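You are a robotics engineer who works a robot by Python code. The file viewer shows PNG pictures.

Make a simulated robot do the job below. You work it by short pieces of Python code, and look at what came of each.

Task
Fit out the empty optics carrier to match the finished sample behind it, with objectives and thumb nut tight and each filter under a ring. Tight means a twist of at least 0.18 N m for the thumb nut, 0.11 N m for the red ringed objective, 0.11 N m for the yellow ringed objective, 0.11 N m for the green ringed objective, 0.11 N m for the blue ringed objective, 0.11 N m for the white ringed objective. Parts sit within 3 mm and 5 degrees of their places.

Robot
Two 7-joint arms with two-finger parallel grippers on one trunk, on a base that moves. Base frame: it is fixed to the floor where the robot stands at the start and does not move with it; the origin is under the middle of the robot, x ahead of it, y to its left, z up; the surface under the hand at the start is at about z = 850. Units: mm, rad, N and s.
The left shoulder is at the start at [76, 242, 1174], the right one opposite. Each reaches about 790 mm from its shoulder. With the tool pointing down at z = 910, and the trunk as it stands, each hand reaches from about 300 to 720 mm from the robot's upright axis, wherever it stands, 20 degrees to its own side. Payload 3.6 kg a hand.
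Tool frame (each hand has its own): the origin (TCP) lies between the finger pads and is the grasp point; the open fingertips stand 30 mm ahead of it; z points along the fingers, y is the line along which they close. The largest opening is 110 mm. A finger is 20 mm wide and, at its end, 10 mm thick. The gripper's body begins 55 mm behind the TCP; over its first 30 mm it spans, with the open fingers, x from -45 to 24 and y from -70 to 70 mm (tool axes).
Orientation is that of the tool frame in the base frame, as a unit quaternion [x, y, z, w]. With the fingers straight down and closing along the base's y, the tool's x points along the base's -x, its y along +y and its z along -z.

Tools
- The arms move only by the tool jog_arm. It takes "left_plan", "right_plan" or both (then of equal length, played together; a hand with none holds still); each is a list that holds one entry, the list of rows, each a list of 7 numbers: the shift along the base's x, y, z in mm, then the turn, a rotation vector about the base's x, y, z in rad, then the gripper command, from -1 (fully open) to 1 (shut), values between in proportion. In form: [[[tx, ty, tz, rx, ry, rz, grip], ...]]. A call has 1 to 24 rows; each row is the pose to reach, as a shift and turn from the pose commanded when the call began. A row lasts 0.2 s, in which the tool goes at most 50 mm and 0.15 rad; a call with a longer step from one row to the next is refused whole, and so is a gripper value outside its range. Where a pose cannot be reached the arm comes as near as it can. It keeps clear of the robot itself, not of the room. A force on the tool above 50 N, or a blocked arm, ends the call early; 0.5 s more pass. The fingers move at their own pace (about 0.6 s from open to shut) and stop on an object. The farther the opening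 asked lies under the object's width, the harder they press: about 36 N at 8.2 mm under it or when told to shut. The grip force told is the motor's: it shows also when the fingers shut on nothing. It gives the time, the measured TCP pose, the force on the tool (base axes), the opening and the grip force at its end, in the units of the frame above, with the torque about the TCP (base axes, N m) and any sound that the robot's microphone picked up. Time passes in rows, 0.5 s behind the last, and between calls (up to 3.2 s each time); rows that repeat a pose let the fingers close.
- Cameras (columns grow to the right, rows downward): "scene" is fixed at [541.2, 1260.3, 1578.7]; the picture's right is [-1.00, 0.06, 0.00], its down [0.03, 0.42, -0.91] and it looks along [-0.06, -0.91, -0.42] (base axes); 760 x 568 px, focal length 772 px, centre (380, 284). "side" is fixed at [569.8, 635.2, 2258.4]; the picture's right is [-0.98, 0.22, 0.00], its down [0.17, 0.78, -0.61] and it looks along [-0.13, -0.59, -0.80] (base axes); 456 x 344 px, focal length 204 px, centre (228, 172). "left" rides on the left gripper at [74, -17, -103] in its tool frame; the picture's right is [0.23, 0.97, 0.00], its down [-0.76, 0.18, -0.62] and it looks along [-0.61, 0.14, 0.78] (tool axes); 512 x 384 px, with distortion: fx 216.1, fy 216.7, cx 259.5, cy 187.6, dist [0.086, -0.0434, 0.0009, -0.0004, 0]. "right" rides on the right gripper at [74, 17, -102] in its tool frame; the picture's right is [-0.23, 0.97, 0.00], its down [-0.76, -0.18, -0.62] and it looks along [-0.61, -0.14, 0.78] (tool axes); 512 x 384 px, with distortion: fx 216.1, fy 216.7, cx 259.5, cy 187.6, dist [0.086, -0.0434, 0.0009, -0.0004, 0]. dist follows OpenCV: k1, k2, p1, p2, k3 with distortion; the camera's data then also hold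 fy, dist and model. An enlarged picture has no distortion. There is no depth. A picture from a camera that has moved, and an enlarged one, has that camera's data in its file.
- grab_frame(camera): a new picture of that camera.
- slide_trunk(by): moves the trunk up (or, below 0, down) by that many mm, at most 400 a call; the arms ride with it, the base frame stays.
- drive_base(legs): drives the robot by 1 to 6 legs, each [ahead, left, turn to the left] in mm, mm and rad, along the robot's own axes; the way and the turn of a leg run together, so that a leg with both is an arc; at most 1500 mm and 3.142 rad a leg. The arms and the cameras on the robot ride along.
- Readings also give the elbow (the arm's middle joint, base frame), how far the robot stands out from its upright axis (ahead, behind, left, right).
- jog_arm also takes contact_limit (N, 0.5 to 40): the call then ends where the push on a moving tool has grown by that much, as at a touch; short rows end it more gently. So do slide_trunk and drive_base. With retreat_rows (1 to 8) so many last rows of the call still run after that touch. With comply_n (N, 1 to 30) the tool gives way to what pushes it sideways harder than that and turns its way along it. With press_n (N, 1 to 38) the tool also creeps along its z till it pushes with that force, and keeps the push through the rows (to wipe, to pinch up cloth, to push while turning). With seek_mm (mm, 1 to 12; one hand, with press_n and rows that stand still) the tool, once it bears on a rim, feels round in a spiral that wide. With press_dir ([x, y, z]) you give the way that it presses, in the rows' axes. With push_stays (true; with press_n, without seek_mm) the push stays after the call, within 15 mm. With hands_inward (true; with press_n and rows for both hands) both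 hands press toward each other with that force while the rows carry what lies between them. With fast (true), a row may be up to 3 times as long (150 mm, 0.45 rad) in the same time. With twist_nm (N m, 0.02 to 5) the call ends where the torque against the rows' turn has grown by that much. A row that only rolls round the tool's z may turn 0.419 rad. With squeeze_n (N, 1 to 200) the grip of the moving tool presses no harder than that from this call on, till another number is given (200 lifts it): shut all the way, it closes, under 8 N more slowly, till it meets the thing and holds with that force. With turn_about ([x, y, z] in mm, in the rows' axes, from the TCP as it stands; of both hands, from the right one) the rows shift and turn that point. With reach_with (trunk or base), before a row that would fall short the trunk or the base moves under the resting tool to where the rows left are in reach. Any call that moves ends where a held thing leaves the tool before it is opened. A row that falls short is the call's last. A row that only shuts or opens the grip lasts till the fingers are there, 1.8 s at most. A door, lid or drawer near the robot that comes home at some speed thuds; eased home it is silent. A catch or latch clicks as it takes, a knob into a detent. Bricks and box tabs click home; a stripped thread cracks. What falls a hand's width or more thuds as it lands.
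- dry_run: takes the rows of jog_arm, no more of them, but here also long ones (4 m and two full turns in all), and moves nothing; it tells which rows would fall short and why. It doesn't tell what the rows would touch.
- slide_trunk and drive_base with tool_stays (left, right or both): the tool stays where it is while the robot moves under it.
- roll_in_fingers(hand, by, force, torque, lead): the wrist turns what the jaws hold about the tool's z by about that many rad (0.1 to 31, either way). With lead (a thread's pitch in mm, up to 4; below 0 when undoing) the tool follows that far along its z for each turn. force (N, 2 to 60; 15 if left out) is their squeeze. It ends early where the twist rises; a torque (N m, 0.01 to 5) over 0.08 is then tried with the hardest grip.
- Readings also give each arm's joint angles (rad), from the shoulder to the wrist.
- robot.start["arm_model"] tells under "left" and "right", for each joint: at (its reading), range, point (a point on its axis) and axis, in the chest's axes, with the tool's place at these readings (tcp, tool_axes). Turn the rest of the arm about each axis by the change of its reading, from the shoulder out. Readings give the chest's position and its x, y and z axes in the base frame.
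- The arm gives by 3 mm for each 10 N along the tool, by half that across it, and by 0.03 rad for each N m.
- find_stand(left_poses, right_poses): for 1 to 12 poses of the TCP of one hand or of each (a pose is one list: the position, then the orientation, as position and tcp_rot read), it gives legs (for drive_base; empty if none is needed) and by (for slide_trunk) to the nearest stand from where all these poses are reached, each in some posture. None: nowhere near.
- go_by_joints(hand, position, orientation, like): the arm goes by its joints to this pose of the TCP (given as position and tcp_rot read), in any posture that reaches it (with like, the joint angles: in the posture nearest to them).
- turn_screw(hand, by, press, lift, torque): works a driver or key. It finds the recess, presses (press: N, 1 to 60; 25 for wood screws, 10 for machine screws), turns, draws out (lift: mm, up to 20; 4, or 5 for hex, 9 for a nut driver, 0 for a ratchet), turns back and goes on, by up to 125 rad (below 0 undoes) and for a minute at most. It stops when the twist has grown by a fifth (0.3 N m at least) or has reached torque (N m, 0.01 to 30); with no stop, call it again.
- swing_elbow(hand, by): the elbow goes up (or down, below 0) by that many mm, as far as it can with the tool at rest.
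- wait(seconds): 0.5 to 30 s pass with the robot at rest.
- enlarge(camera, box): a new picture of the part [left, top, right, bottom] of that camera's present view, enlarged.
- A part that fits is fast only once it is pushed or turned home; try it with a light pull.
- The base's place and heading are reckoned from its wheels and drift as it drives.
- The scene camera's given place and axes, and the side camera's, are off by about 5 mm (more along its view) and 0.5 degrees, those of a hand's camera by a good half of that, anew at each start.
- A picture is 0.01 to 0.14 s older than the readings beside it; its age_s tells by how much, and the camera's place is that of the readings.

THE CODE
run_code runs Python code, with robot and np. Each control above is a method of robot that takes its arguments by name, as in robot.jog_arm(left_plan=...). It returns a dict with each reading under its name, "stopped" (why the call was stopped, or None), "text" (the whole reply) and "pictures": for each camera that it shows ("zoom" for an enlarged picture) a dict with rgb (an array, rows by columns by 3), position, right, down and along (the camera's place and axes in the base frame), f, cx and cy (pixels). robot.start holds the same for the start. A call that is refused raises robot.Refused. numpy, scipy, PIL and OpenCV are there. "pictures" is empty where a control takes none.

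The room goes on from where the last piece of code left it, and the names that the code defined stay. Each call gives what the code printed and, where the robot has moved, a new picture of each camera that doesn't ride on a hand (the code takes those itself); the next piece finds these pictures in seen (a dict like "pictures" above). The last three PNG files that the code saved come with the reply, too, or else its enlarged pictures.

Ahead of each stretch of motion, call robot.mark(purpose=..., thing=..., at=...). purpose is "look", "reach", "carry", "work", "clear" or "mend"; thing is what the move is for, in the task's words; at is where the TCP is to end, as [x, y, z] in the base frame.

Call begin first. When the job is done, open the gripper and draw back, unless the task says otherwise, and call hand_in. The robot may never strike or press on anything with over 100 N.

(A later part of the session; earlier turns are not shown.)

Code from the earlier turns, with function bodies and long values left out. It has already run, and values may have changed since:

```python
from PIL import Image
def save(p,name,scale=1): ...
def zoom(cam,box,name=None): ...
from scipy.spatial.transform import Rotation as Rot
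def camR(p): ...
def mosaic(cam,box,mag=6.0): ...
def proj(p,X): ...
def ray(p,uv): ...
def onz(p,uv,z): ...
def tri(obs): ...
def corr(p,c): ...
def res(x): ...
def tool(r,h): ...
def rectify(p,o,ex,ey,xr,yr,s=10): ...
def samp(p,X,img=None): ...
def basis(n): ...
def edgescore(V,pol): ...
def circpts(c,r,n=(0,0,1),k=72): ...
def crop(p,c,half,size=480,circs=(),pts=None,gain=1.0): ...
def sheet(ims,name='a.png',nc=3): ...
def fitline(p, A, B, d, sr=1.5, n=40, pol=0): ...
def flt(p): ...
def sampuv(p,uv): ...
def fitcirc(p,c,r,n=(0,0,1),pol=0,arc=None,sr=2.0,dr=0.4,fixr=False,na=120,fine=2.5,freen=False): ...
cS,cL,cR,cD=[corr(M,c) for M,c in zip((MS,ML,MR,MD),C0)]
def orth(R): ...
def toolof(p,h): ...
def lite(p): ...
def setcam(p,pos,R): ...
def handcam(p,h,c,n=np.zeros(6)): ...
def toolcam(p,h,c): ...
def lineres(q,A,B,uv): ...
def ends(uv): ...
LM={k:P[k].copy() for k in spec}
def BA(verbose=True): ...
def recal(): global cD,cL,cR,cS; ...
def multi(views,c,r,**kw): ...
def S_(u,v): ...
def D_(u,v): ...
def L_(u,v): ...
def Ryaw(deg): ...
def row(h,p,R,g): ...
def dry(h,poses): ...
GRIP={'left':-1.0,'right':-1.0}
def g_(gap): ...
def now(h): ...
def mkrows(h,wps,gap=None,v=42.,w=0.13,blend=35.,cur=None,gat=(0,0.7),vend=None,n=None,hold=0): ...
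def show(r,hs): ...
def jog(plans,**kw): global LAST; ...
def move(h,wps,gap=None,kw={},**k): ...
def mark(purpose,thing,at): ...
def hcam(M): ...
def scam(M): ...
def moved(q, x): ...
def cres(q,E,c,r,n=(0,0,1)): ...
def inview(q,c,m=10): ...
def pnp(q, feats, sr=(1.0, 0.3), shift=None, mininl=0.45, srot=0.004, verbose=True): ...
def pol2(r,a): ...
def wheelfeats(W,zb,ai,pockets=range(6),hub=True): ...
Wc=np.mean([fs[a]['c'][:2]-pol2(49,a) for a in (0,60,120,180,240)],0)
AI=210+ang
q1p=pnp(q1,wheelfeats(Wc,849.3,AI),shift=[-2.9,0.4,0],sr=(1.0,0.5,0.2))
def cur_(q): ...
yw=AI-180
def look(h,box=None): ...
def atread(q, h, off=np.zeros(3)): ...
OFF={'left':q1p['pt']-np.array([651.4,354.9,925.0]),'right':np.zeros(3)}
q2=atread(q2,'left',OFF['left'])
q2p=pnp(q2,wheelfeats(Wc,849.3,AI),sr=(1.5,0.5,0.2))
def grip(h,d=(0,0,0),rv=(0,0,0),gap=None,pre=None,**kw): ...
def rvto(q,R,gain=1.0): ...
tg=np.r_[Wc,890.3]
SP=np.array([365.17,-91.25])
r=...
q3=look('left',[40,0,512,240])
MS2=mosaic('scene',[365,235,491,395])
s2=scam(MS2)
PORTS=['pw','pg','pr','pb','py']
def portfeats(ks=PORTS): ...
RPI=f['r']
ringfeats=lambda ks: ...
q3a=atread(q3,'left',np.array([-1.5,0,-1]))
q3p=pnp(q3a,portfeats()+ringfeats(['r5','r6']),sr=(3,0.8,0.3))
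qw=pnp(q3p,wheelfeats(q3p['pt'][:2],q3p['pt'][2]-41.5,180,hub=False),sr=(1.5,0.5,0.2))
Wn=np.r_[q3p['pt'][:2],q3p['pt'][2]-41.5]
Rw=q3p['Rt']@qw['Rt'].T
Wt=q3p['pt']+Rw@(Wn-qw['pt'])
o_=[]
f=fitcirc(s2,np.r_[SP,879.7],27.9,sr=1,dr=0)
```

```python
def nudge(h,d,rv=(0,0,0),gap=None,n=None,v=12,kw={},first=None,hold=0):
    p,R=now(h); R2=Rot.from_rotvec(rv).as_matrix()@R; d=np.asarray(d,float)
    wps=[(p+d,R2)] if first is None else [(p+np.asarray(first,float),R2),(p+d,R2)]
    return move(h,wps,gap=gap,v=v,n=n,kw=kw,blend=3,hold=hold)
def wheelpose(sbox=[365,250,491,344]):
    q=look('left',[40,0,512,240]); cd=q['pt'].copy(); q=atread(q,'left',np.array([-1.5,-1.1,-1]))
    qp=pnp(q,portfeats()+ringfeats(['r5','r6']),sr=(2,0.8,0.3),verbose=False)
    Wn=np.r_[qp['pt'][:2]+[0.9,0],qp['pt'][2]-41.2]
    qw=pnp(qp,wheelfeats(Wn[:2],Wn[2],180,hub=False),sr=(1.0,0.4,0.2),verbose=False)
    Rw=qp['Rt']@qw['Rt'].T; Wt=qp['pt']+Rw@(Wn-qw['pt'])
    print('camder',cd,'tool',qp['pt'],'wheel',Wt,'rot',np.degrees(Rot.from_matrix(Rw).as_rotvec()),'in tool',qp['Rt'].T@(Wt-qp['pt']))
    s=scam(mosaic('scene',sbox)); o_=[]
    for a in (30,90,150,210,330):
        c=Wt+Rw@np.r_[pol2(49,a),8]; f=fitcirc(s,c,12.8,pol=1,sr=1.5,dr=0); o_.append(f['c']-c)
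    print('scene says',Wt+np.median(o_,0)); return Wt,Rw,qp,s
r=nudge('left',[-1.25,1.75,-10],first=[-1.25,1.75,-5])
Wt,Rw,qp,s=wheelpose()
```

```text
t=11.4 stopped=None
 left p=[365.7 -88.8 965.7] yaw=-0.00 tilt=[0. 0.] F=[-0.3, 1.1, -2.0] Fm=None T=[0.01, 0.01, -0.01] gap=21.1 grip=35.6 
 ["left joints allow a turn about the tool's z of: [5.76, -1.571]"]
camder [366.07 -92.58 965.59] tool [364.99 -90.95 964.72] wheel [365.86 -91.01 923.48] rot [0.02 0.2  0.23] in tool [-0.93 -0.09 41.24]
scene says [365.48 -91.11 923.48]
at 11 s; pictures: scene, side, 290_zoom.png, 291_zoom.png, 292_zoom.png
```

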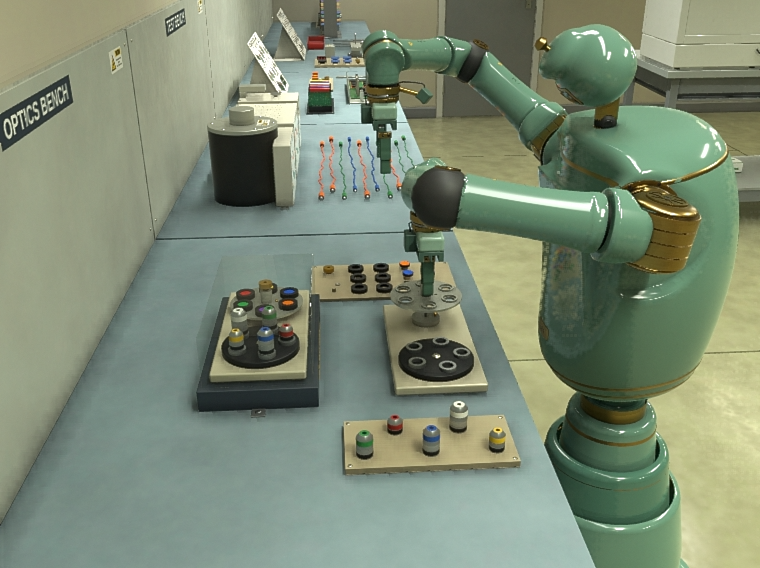

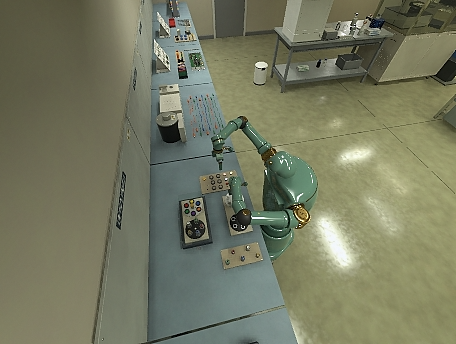

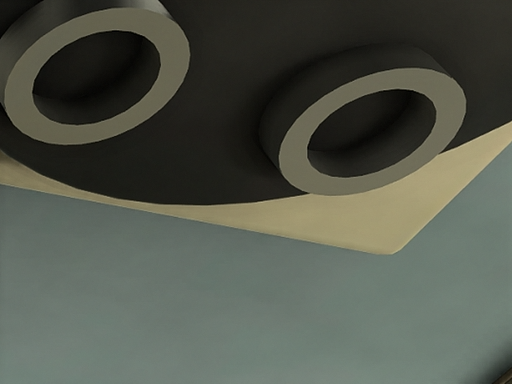

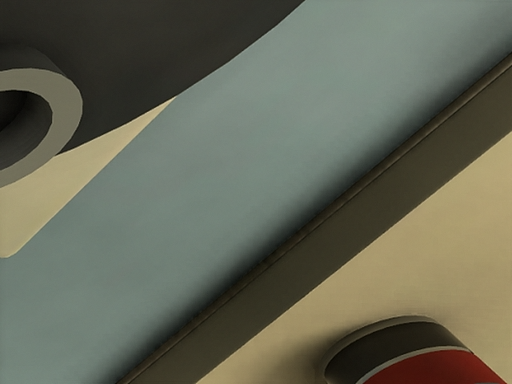

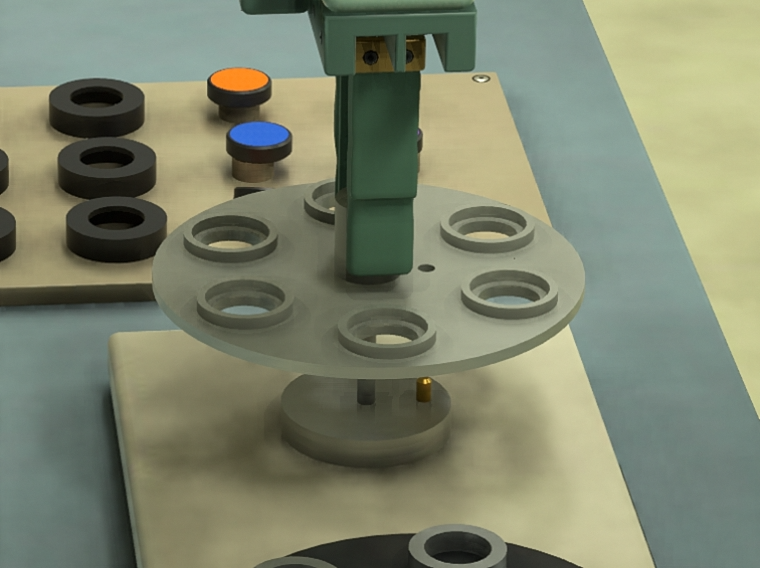

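```python
def steps(h,zs,xy=(0,0),rv=(0,0,0),g=None,nxy=1):
    g=GRIP[h] if g is None else g
    return np.array([[xy[0]*min(1,(i+1)/nxy),xy[1]*min(1,(i+1)/nxy),-z]+list(np.asarray(rv)*min(1,(i+1)/nxy))+[g] for i,z in enumerate(zs)],float)
def blank(): Image.fromarray(np.zeros((8,8,3),np.uint8)).save('n.png')
zs=[1,2.5,4,6,9,13,18,23,28,32,34.5,36.5,38.5,40.5,42,43.2,44.2,44.8]
r=jog({'left':steps('left',zs,(-0.35,-0.25),(0,-0.002,-0.001))},contact_limit=6)
q=look('left',[40,0,512,240]); print(q['pt']); save(q,'a.png',0.5)
s=scam(mosaic('scene',[365,260,491,354])); save(s,'b.png')
```

```text
t=13.5 stopped=stopped in row 8 (left hand): the force on the tool changed by as much as was asked; the commanded pose now lies on the row's line, as far along as the tool got
 left p=[366.2 -91.1 951.4] yaw=-0.00 tilt=[0.11 0.  ] F=[2.4, -0.4, -1.0] Fm=None T=[-0.01, -0.07, 0.0] gap=21.1 grip=36.2 
 ["left joints allow a turn about the tool's z of: [5.76, -1.396]", "stopped in row 8 (left hand): the force on the tool changed by as much as was asked; the commanded pose now lies on the row's line, as far along as the tool got"]
[366.   -93.62 951.78]
at 14 s; pictures: scene, side, a.png, b.png
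```

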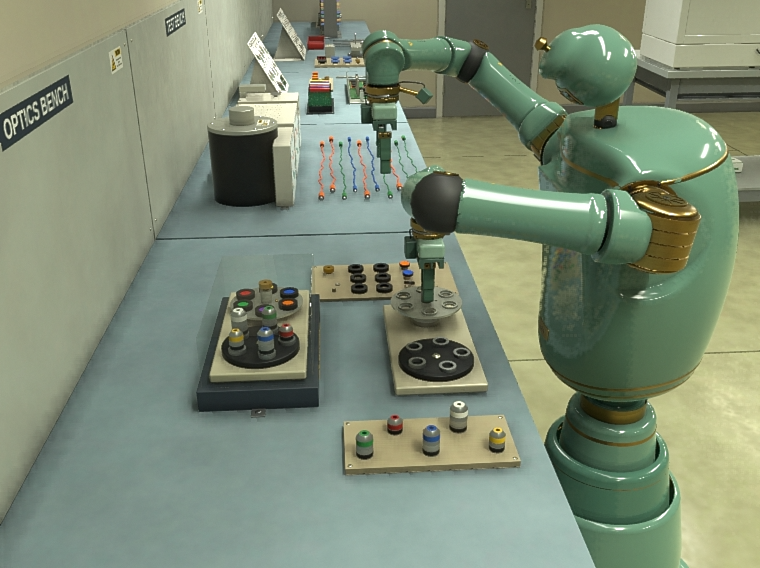

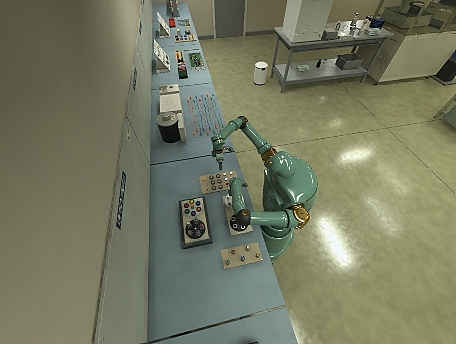

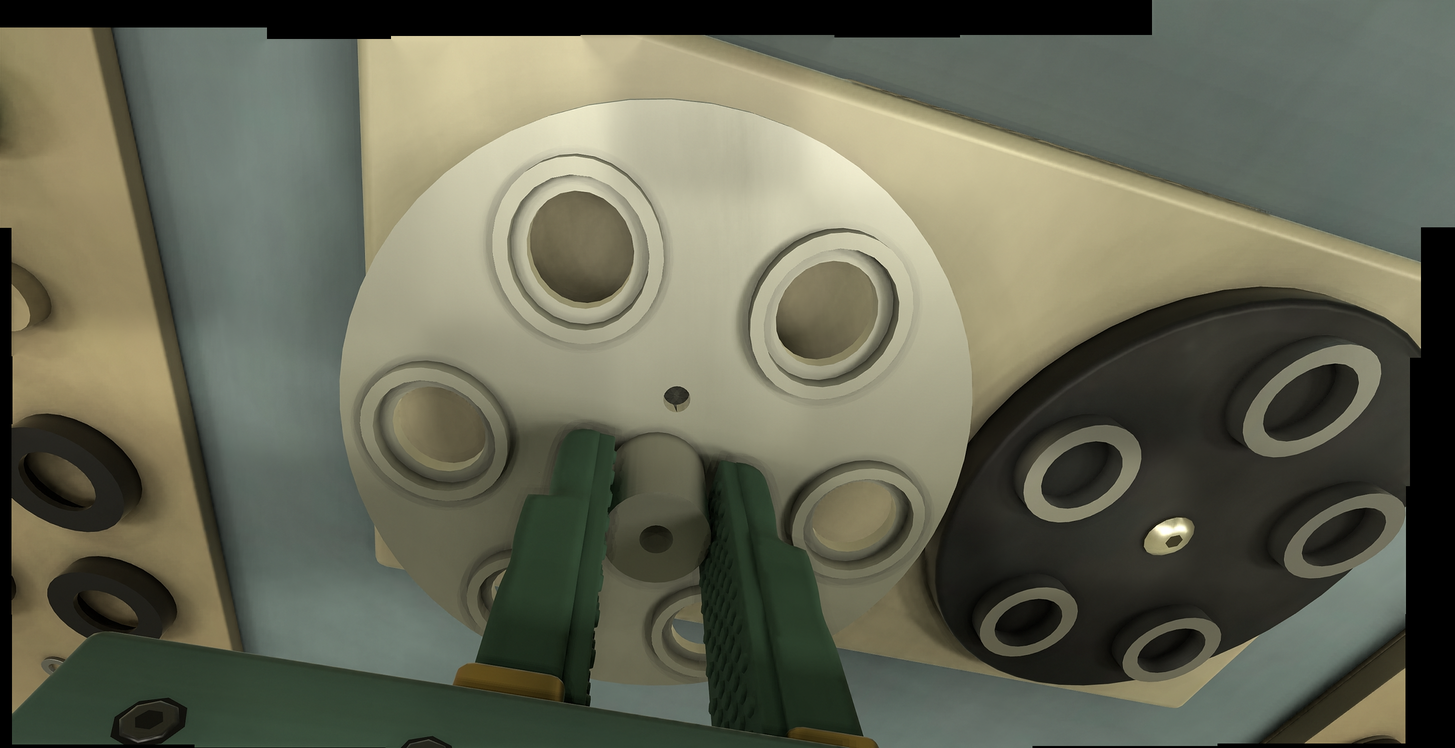

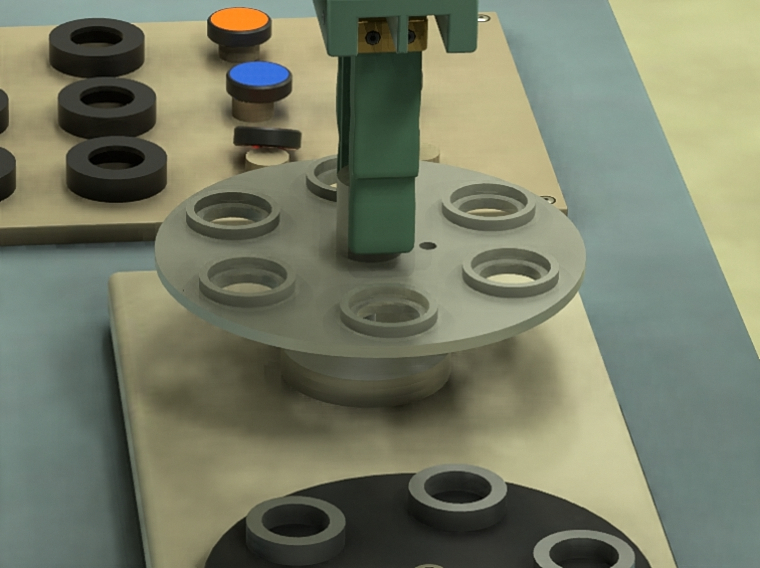

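```python
Wt,Rw,qp,s=wheelpose([365,260,491,354])
D=Wt[2]-879.7
zs=list(np.arange(2,D-3,2.5))+[D-2.2,D-1,D,D+0.7]
r=jog({'left':steps('left',zs,(0.4,0.1))},contact_limit=12)
Wt,Rw,qp,s=wheelpose([365,270,491,364]); save(qp,'a.png',0.5); save(s,'b.png')
```

```text
camder [366.   -93.62 951.78] tool [363.93 -91.55 950.67] wheel [364.91 -91.62 909.47] rot [0.01 0.03 0.23] in tool [-0.94 -0.08 41.19]
scene says [364.6  -91.75 909.47]
t=14.8 stopped=stopped in row 4 (left hand): the force on the tool changed by as much as was asked; the commanded pose now lies on the row's line, as far along as the tool got
 left p=[364.1 -89.8 951. ] yaw=0.12 tilt=[ 0.23 -0.34] F=[1.8, 0.2, -0.6] Fm=None T=[-0.02, -0.06, -0.01] gap=21.1 grip=35.6 
 ["left joints allow a turn about the tool's z of: [5.76, -1.396]", "stopped in row 4 (left hand): the force on the tool changed by as much as was asked; the commanded pose now lies on the row's line, as far along as the tool got"]
camder [365.34 -91.81 951.83] tool [363.97 -90.91 950.49] wheel [365.1  -91.21 909.31] rot [-0.29 -0.17  0.3 ] in tool [-0.93 -0.08 41.19]
scene says [364.8  -91.16 909.31]
at 15 s; pictures: scene, side, a.png, b.png
```

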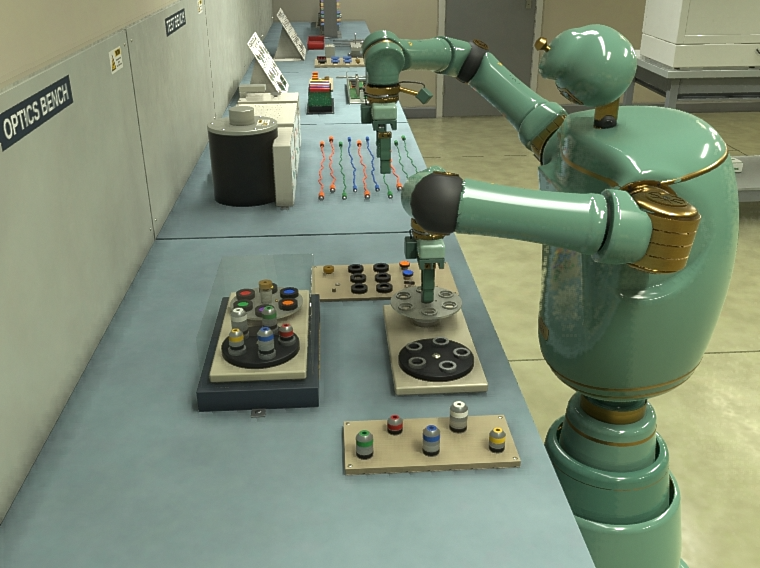

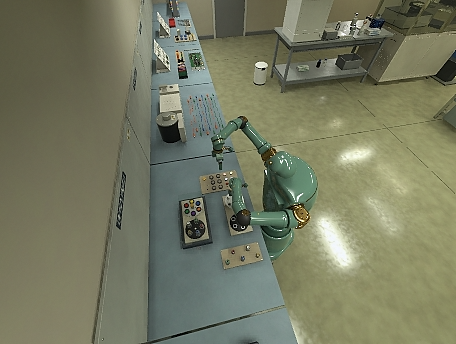

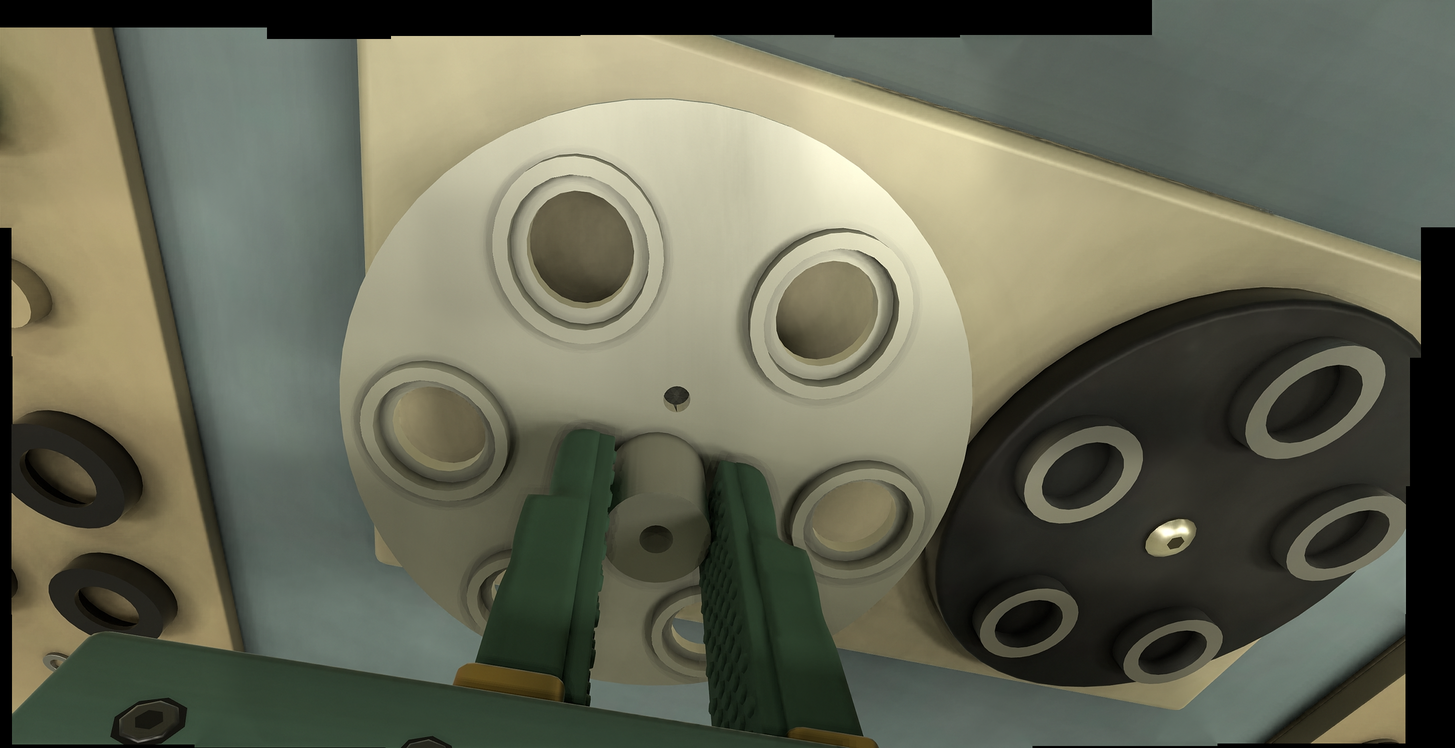

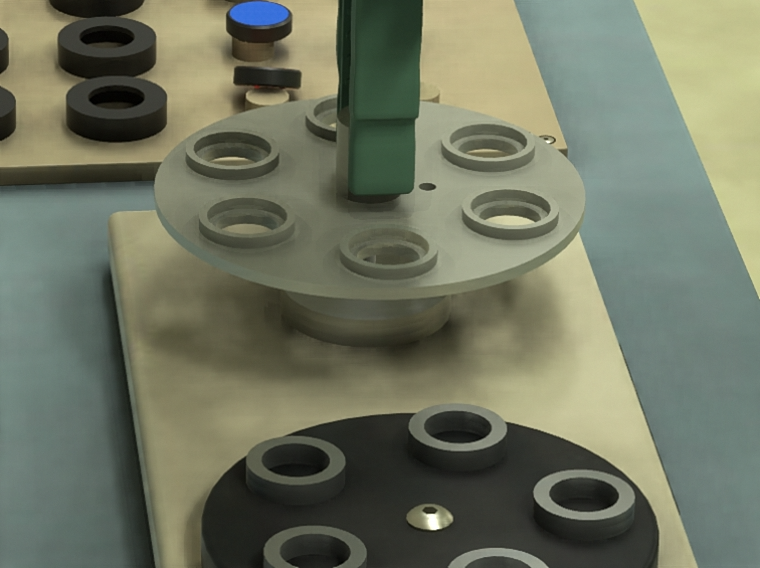

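```python
D=Wt[2]-879.7
zs=[-0.3,0,1,2.5]+list(np.arange(5,D-3,2.5))+[D-2.2,D-1,D,D+0.5]
r=jog({'left':steps('left',zs,(0.75,-0.1),(0.002,0.001,-0.002))},contact_limit=10)
Wt,Rw,qp,s=wheelpose([365,270,491,364]); save(qp,'a.png',0.5); save(s,'b.png')
```

```text
t=18.6 stopped=None
 left p=[365.1 -89.8 920.2] yaw=-0.00 tilt=[0.   0.23] F=[-2.4, -2.3, -0.5] Fm=None T=[-0.11, 0.05, 0.0] gap=21.1 grip=36.1 
 ["left joints allow a turn about the tool's z of: [5.76, -1.396]"]
camder [367.3  -92.47 921.37] tool [364.44 -91.44 920.92] wheel [365.41 -91.54 879.73] rot [-0.01  0.03  0.15] in tool [-0.93 -0.09 41.19]
scene says [365.55 -90.99 879.73]
at 19 s; pictures: scene, side, a.png, b.png
```

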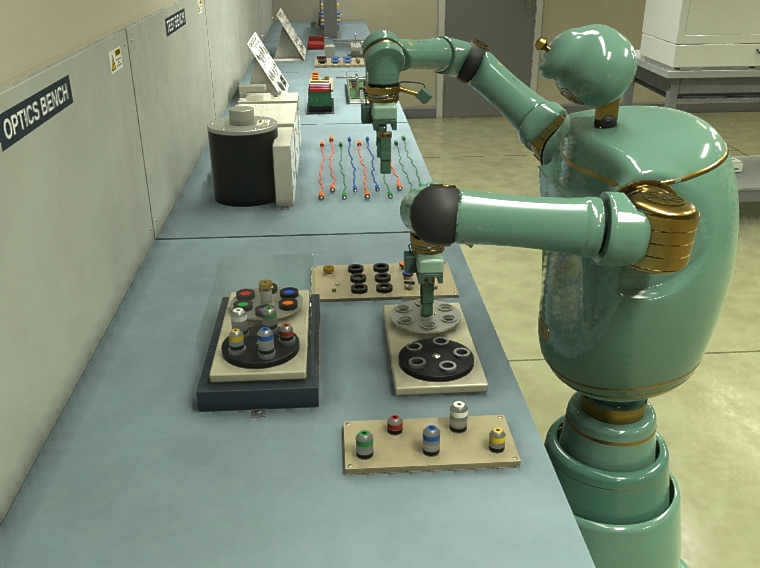

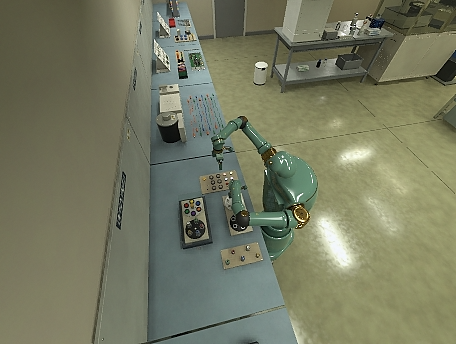

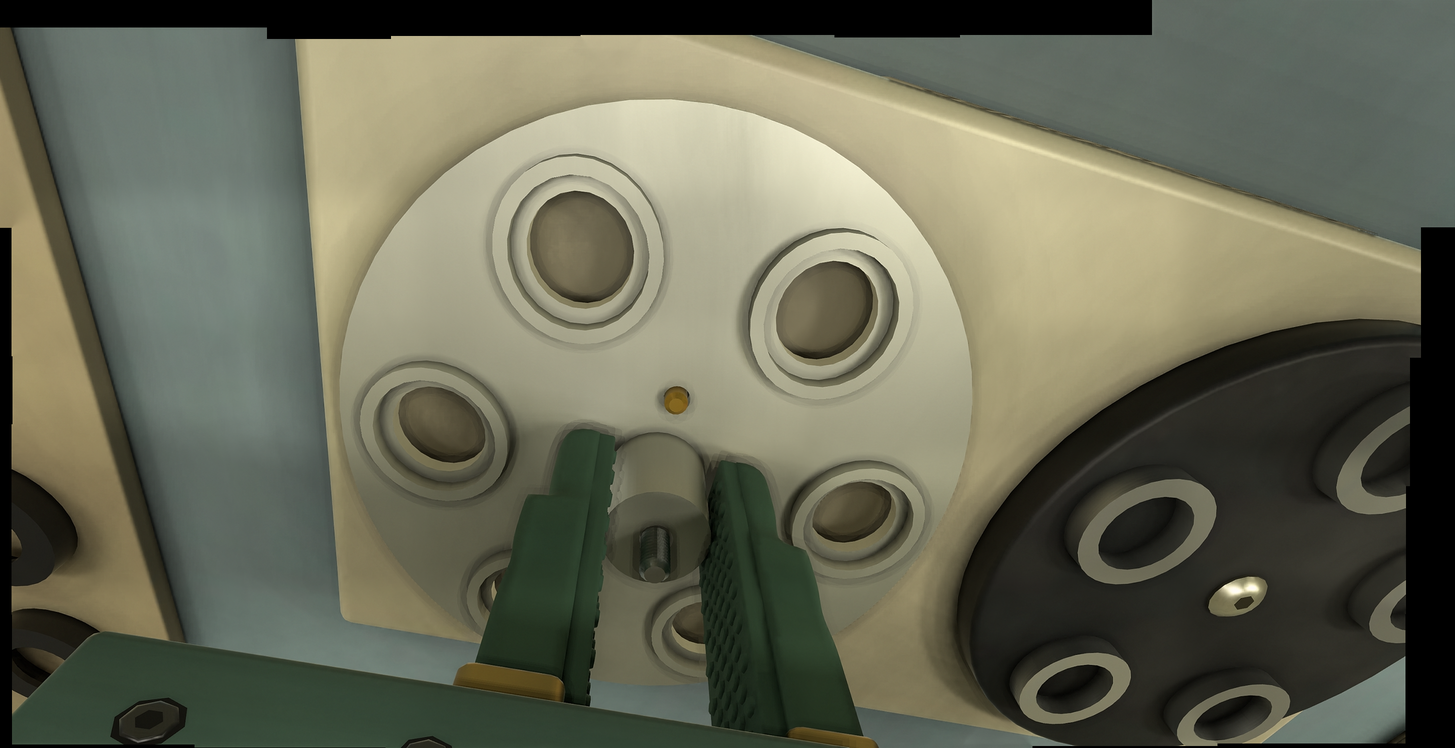

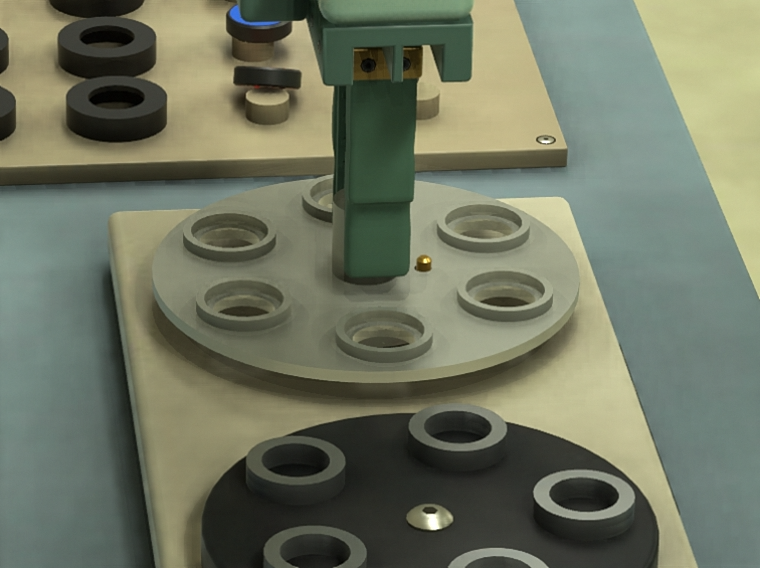

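```python
def release(h,wps,gap,gap2=None,cur=None,kw={},**k):
    # open in place, then leave on one path
    GRIP[h]=g_(gap); rows=mkrows(h,wps,gap2,cur=cur,gat=k.pop('gat',(0.35,0.9)),**k)
    assert len(rows)<=23
    return jog({h:np.vstack([[0,0,0,0,0,0,g_(gap)],rows])},**kw)
X,e=tri([(cS,S_(623,187.5)),(cR,L_(429,487))]); WS=multi([cS,cR],X,6,sr=1,dr=0.2); print('washer',WS)
mark('clear','filter wheel',[306,320,985])
r=release('left',[([364.4,-91.4,1010],0),([320,200,1020],0),([306,320,985],0)],34,48,cur=cur_(qp),blend=[45,60])
s=scam(mosaic('scene',[310,250,470,345])); save(s,'a.png',1.2)
f=fitcirc(s,WS[0],6,sr=2,dr=0); print('washer now',f['c'])
```

```text
washer (array([ 536.93, -300.09,  858.2 ]), array([5.97, 6.35]), array([0.16, 0.16]), [0.54, 0.78])
t=22.0 stopped=None
 left p=[ 317.2  259.8 1004.3] yaw=-0.00 tilt=[-0.34  0.  ] F=[-0.1, 0.0, -0.6] Fm=None T=[0.0, -0.01, 0.03] gap=47.3 grip=0.0 
 ['left hand out of reach, approached as far as the arm can: row 13 (row 13: joint 4 at its end (1 is at the shoulder); short by 31.0 mm and 0.0 rad)', "left joints allow a turn about the tool's z of: [5.585, -1.222]"]
washer now [ 536.83 -299.91  858.2 ]
at 22 s; pictures: scene, side, a.png
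```

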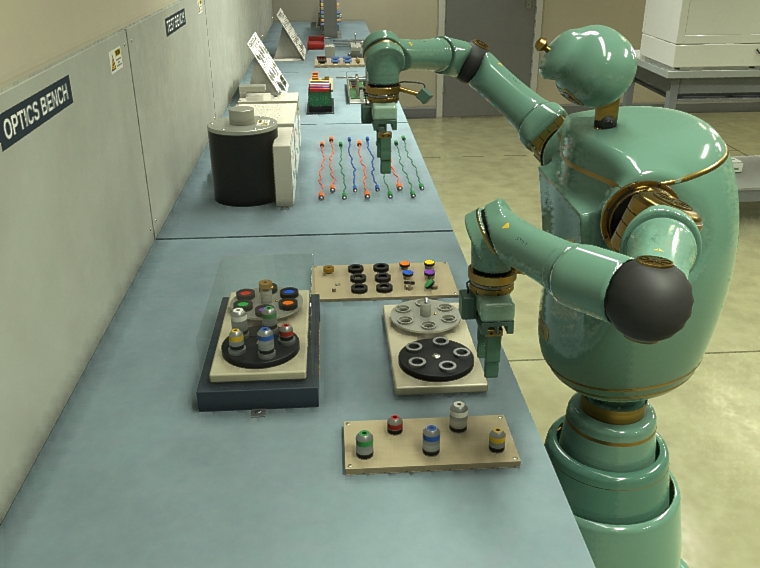

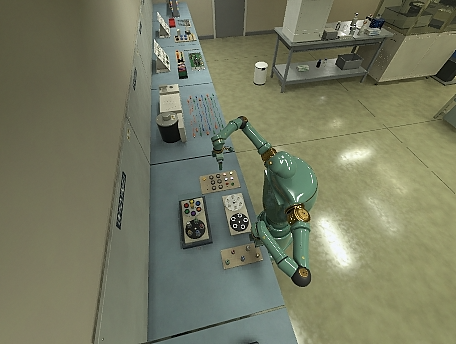

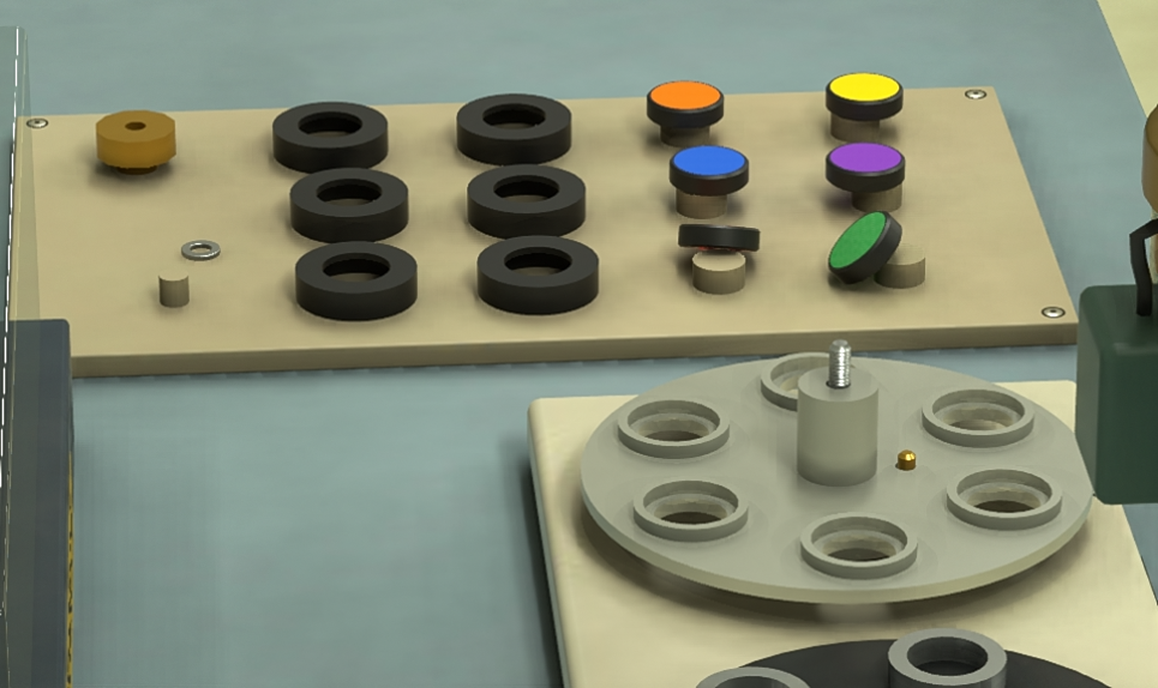

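```python
def check(h,rows):
    t=robot.dry_run(**{h+'_plan':[np.asarray(rows).round(5).tolist()]})['text']
    if 'every row is in reach' not in t: print('DRY:',t); return False
    return True
_move=move
def move(h,wps,gap=None,kw={},chk=True,**k):
    rows=mkrows(h,wps,gap,**k)
    if chk and np.abs(rows[:,:3]).max()>40: assert check(h,rows)
    return jog({h:rows},**kw)
WA=np.array([536.85,-300.0,858.2])
mark('reach','washer',WA+[0,0,30])
r=move('right',[([WA[0]-5,WA[1],990],0),([WA[0],WA[1],903],0)],gap=24,blend=70)
q=look('right',[60,0,480,240]); print(q['pt']); save(q,'a.png',0.55)
def trayfeats(skip=()):
    F=[]
    for k in ('r1','r2','r3','r4','r5','r6'):
        if k not in skip: F.append((LM[k],18.35,dict()))
    for k in ('fo','fy','fb','fp'):
        if k not in skip: F.append((LM[k],10.95,dict(pol=-1)))
    if 'nut' not in skip: F.append((LM['nut'],3.2,dict(pol=1)))
    for k in ('tA','tB','tC','tD'): F.append((LM[k],3.62,dict(pol=1)))
    return F
qp=pnp(q,trayfeats(),sr=(5,1,0.3))
```

```text
t=24.3 stopped=None
 right p=[ 537.5 -301.3  902.5] yaw=0.00 tilt=[ 0.11 -0.11] F=[-0.1, -0.3, 0.2] Fm=None T=[-0.02, 0.02, 0.0] gap=24.2 grip=0.1 
 ["right joints allow a turn about the tool's z of: [6.283, -0.175]"]
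[ 540.15 -300.08  902.05]
pnp n=6/15 dx [-4.19 -1.01 -0.15  0.06 -0.29  0.01] sd [0.03 0.03 0.04 0.03 0.04 0.02] rms [0.9, 0.8, 0.8, 1.2, 0.5, 0.6]
  tool [ 535.96 -301.08  901.9 ] yaw 0.06 tilt [ 0.29 -0.13]
at 24 s; pictures: scene, side, a.png
```

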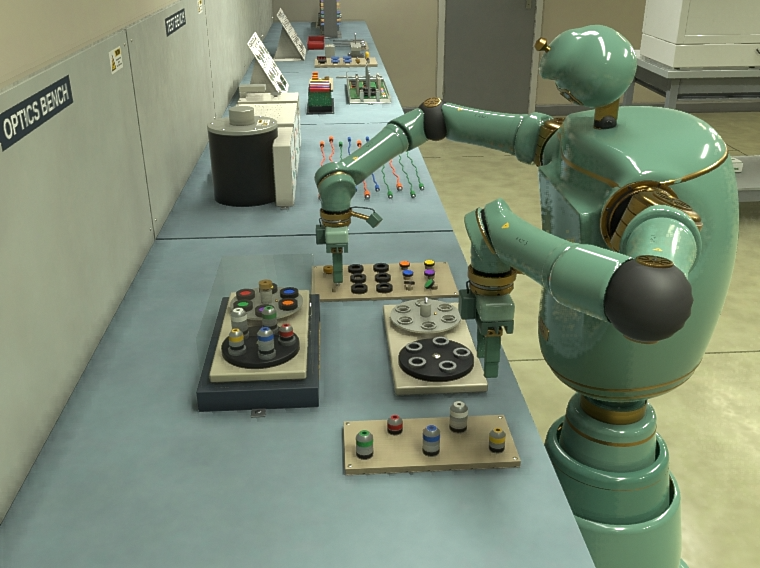

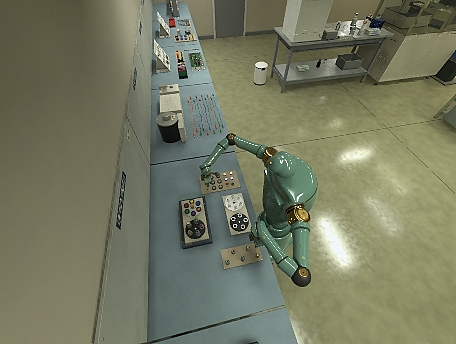

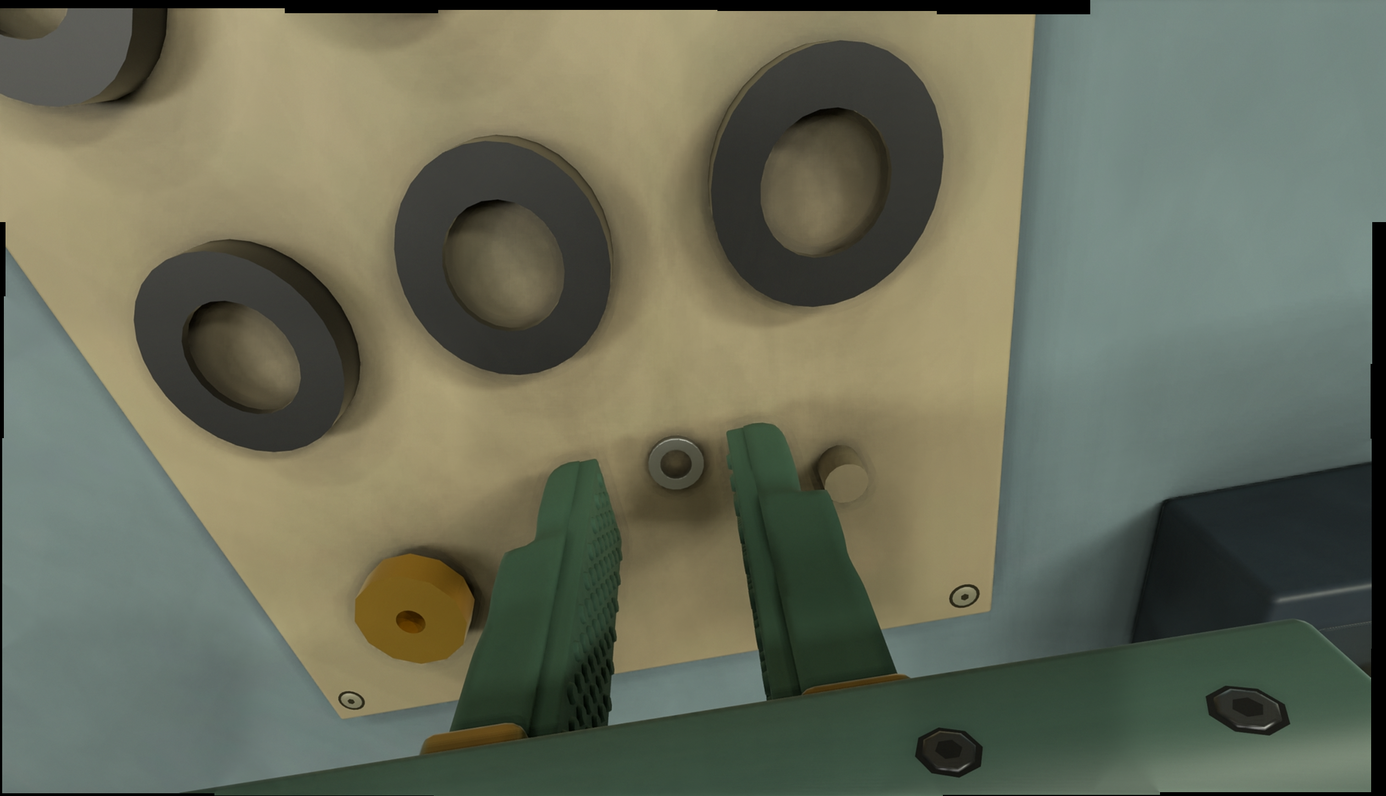

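```python
s=scam(mosaic('scene',[300,225,426,319]))
for k in ('r1','r3','r5'):
    print(k,multi([cS,qp],LM[k],10,sr=0.5,dr=0.5,pol=0),LM[k])
print('nut',multi([cS,qp],LM['nut'],3.2,sr=0.5,pol=1),LM['nut'])
print('tA',multi([cS,qp],LM['tA'],3.6,sr=0.5,pol=1),LM['tA'])
fw=fitcirc(qp,WA+[0,0,1],5.9,sr=1.5,dr=0.2,pol=1); fi=fitcirc(qp,fw['c'],3.3,sr=0.3,dr=0.3); print(fw['c'],fw['r'],fi['c'],fi['r'])
d=ray(qp,fw['uv']); zz=np.arange(857,861,1.0); 
ims=[crop(cS,WA,9,420,[(qp['position']+d*(z-qp['position'][2])/d[2],5.9) for z in (858,859,860)]),crop(qp,fw['c'],9,420,[(fw['c'],fw['r']),(fi['c'],fi['r'])])]
# tray corner
Xc,e=tri([(qp,(np.array([991,610.5])+.5)/.55),(cL,L_(221,381))]); print('tray corner',Xc,e)
ims.append(crop(s,qp['pt']+[0,0,-30],25,420,pts=[qp['pt']+qp['Rt']@np.array([x,y,30]) for x in (-9.5,9.5) for y in (13,22)]))
ims.append(crop(cS,LM['r5']-[0,0,4],24,420,[(LM['r5']-[0,0,z],18.4) for z in (0,9,10)]))
ims.append(crop(cS,LM['nut']-[0,0,6],17,420,[(LM['nut']-[0,0,z],rr) for z,rr in ((0,12.5),(10,12.5),(14,7),(15,7))]))
ims.append(crop(cS,LM['fo']-[0,0,6],17,420,[(LM['fo']-[0,0,z],rr) for z,rr in ((0,11),(1,12.5),(6,12.5),(7,12.5))]))
sheet(ims,'a.png',3)
```

```text
r1 (array([ 494.31, -373.77,  867.72]), array([10.24, 10.42]), array([0.01, 0.01]), [0.86, 0.96]) [ 494.31 -373.94  867.52]
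r3 (array([ 490.32, -320.86,  867.6 ]), array([10.26, 10.42]), array([0.01, 0.01]), [0.85, 0.91]) [ 490.32 -320.91  867.52]
r5 (array([ 490.29, -265.98,  867.52]), array([10.27, 10.41]), array([0.01, 0.01]), [0.93, 0.89]) [ 490.28 -265.93  867.51]
nut (array([ 556.16, -367.07,  872.16]), array([3.23, 3.36]), array([0.03, 0.03]), [1.0, 1.0]) [ 556.18 -367.12  872.18]
tA (array([ 588.25, -403.73,  858.31]), array([3.75, 3.63]), array([0.03, 0.03]), [0.94, 1.0]) [ 588.2  -403.82  858.25]
[ 537.52 -300.31  859.2 ] 6.173187172543306 [ 536.97 -300.17  859.2 ] 3.3717820270787437
tray corner [ 594.45 -230.84  857.  ] [0.5411079944028502, 0.5411079944030132]
at 24 s; pictures: a.png
```

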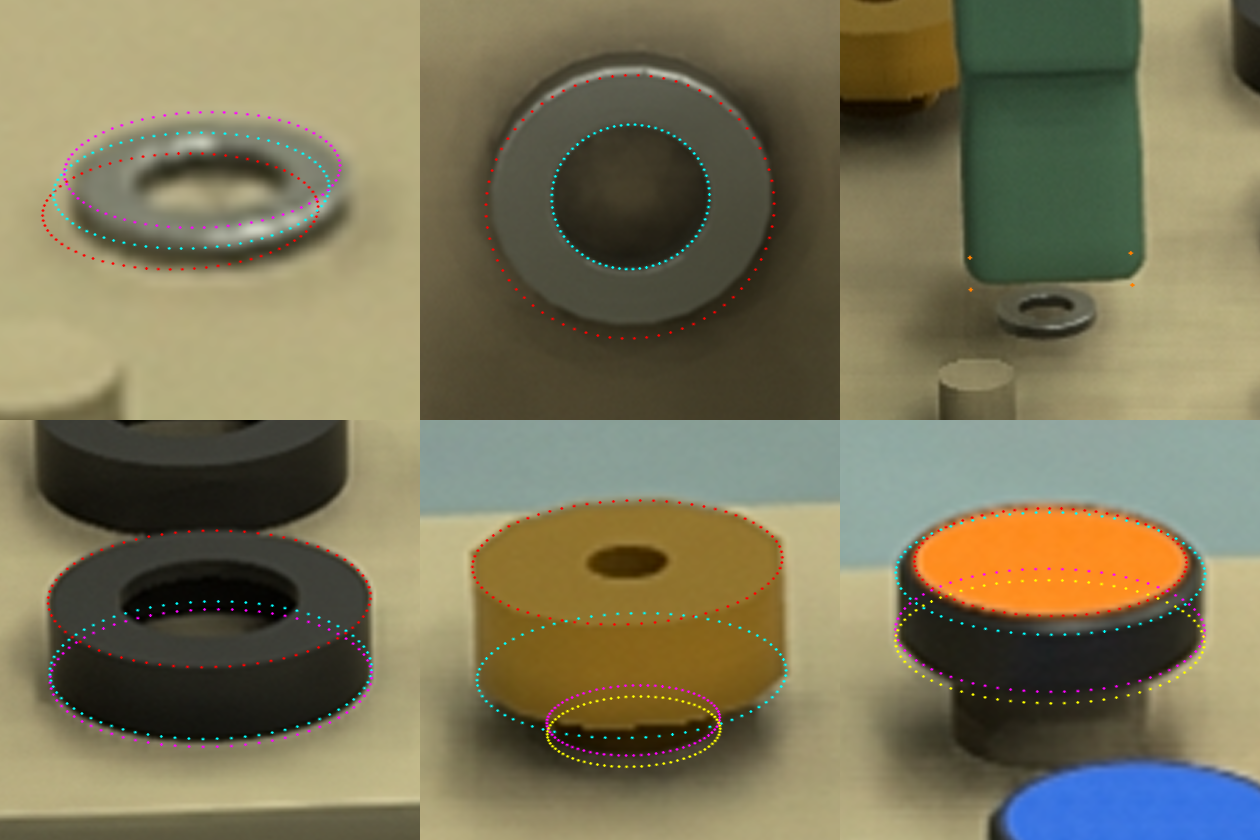

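```python
WA=np.array([536.7,-300.1,859.7])
d=WA[:2]-qp['pt'][:2]+[0.3,0]
rows=steps('right',[2,5.5,9,11,12.2,13,13.6,14.2,14.7,15.2,15.7],d,(0,0.002,0),g=g_(19),nxy=2)
r=jog({'right':rows},contact_limit=3)
q=look('right',[60,0,480,240]); qp=pnp(q,trayfeats(),shift=[-4,-1,0],sr=(2,0.8,0.3))
s=scam(mosaic('scene',[300,225,426,319]))
sheet([crop(qp,WA,25,600,gain=1.3),crop(s,WA,25,600)],'a.png',2)
```

```text
t=26.6 stopped=None
 right p=[ 538.6 -300.4  888.1] yaw=0.00 tilt=[ 0.11 -0.11] F=[1.1, 0.3, 1.9] Fm=None T=[0.04, -0.04, 0.03] gap=19.1 grip=0.1 
 ["right joints allow a turn about the tool's z of: [6.283, -0.175]"]
pnp n=6/15 dx [-2.86 -0.93 -0.1   0.04 -0.17  0.01] sd [0.02 0.02 0.03 0.03 0.03 0.01] rms [1.0, 0.8, 0.8, 1.2, 0.5, 0.7]
  tool [ 536.74 -300.62  888.19] yaw 0.08 tilt [ 0.36 -0.11]
at 27 s; pictures: scene, side, a.png
```

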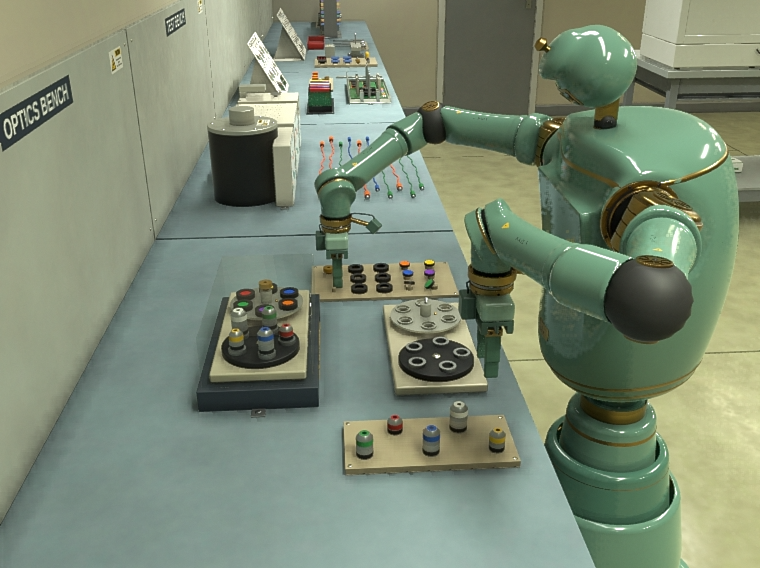

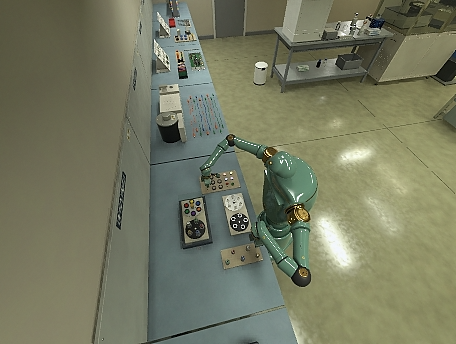

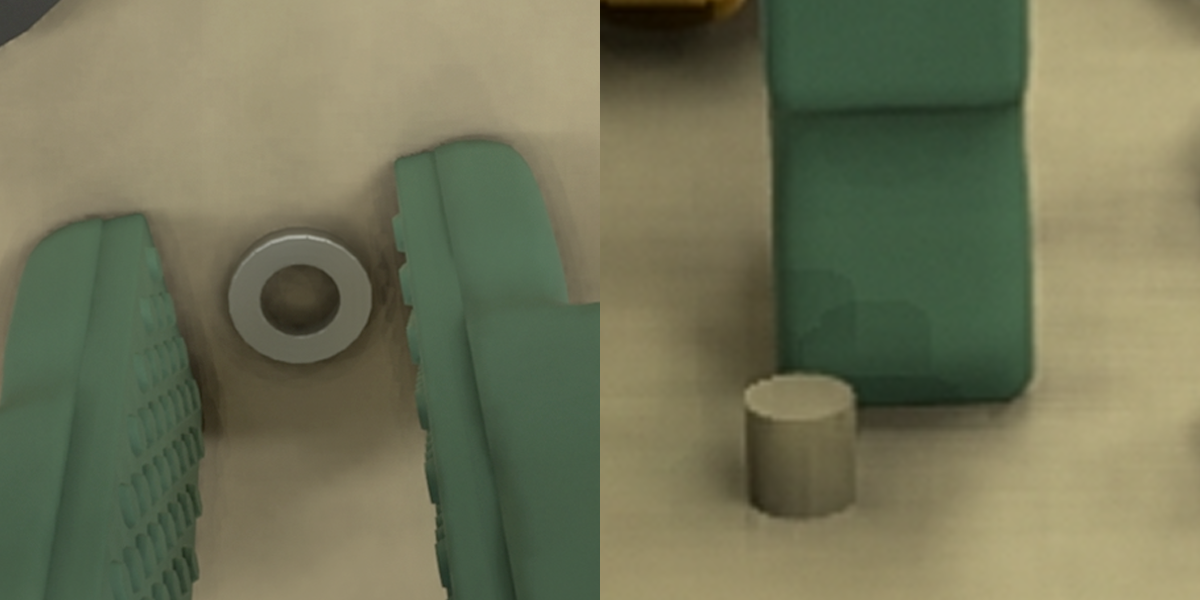

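```python
r=grip('right',squeeze_n=12)
assert 8.5<r['right_finger_gap']<13
# the wheel as it now sits
s=scam(mosaic('scene',[365,270,491,364])); o_=[]
WB=879.7
for a in (30,90,150,210,330):
    c=np.r_[SP+pol2(49,a),WB+8]; f=fitcirc(s,c,12.8,pol=1,sr=1.5,dr=0); o_.append(f['c']-c); print(a,f['c']-c,f['inl'])
q=look('right',[200,80,320,180]); q=moved(q,np.r_[qp['pt']-q['pt'],0,0,0])
sheet([crop(q,WA,20,600,gain=1.3)],'a.png',1)
```

```text
t=27.6 stopped=None
 right p=[ 538.2 -300.1  888.1] yaw=-0.00 tilt=[ 0.   -0.11] F=[-1.0, -0.5, 1.0] Fm=[0.18, -0.14, 1.51] T=[0.02, 0.05, 0.04] gap=10.4 grip=18.6 
 ["right joints allow a turn about the tool's z of: [6.283, -0.175]"]
30 [0.31 0.37 0.  ] 1.0
90 [0.25 0.27 0.  ] 0.9833333333333333
150 [0.33 0.16 0.  ] 1.0
210 [0.49 0.15 0.  ] 1.0
330 [0.46 0.33 0.  ] 1.0
at 28 s; pictures: scene, side, a.png
```

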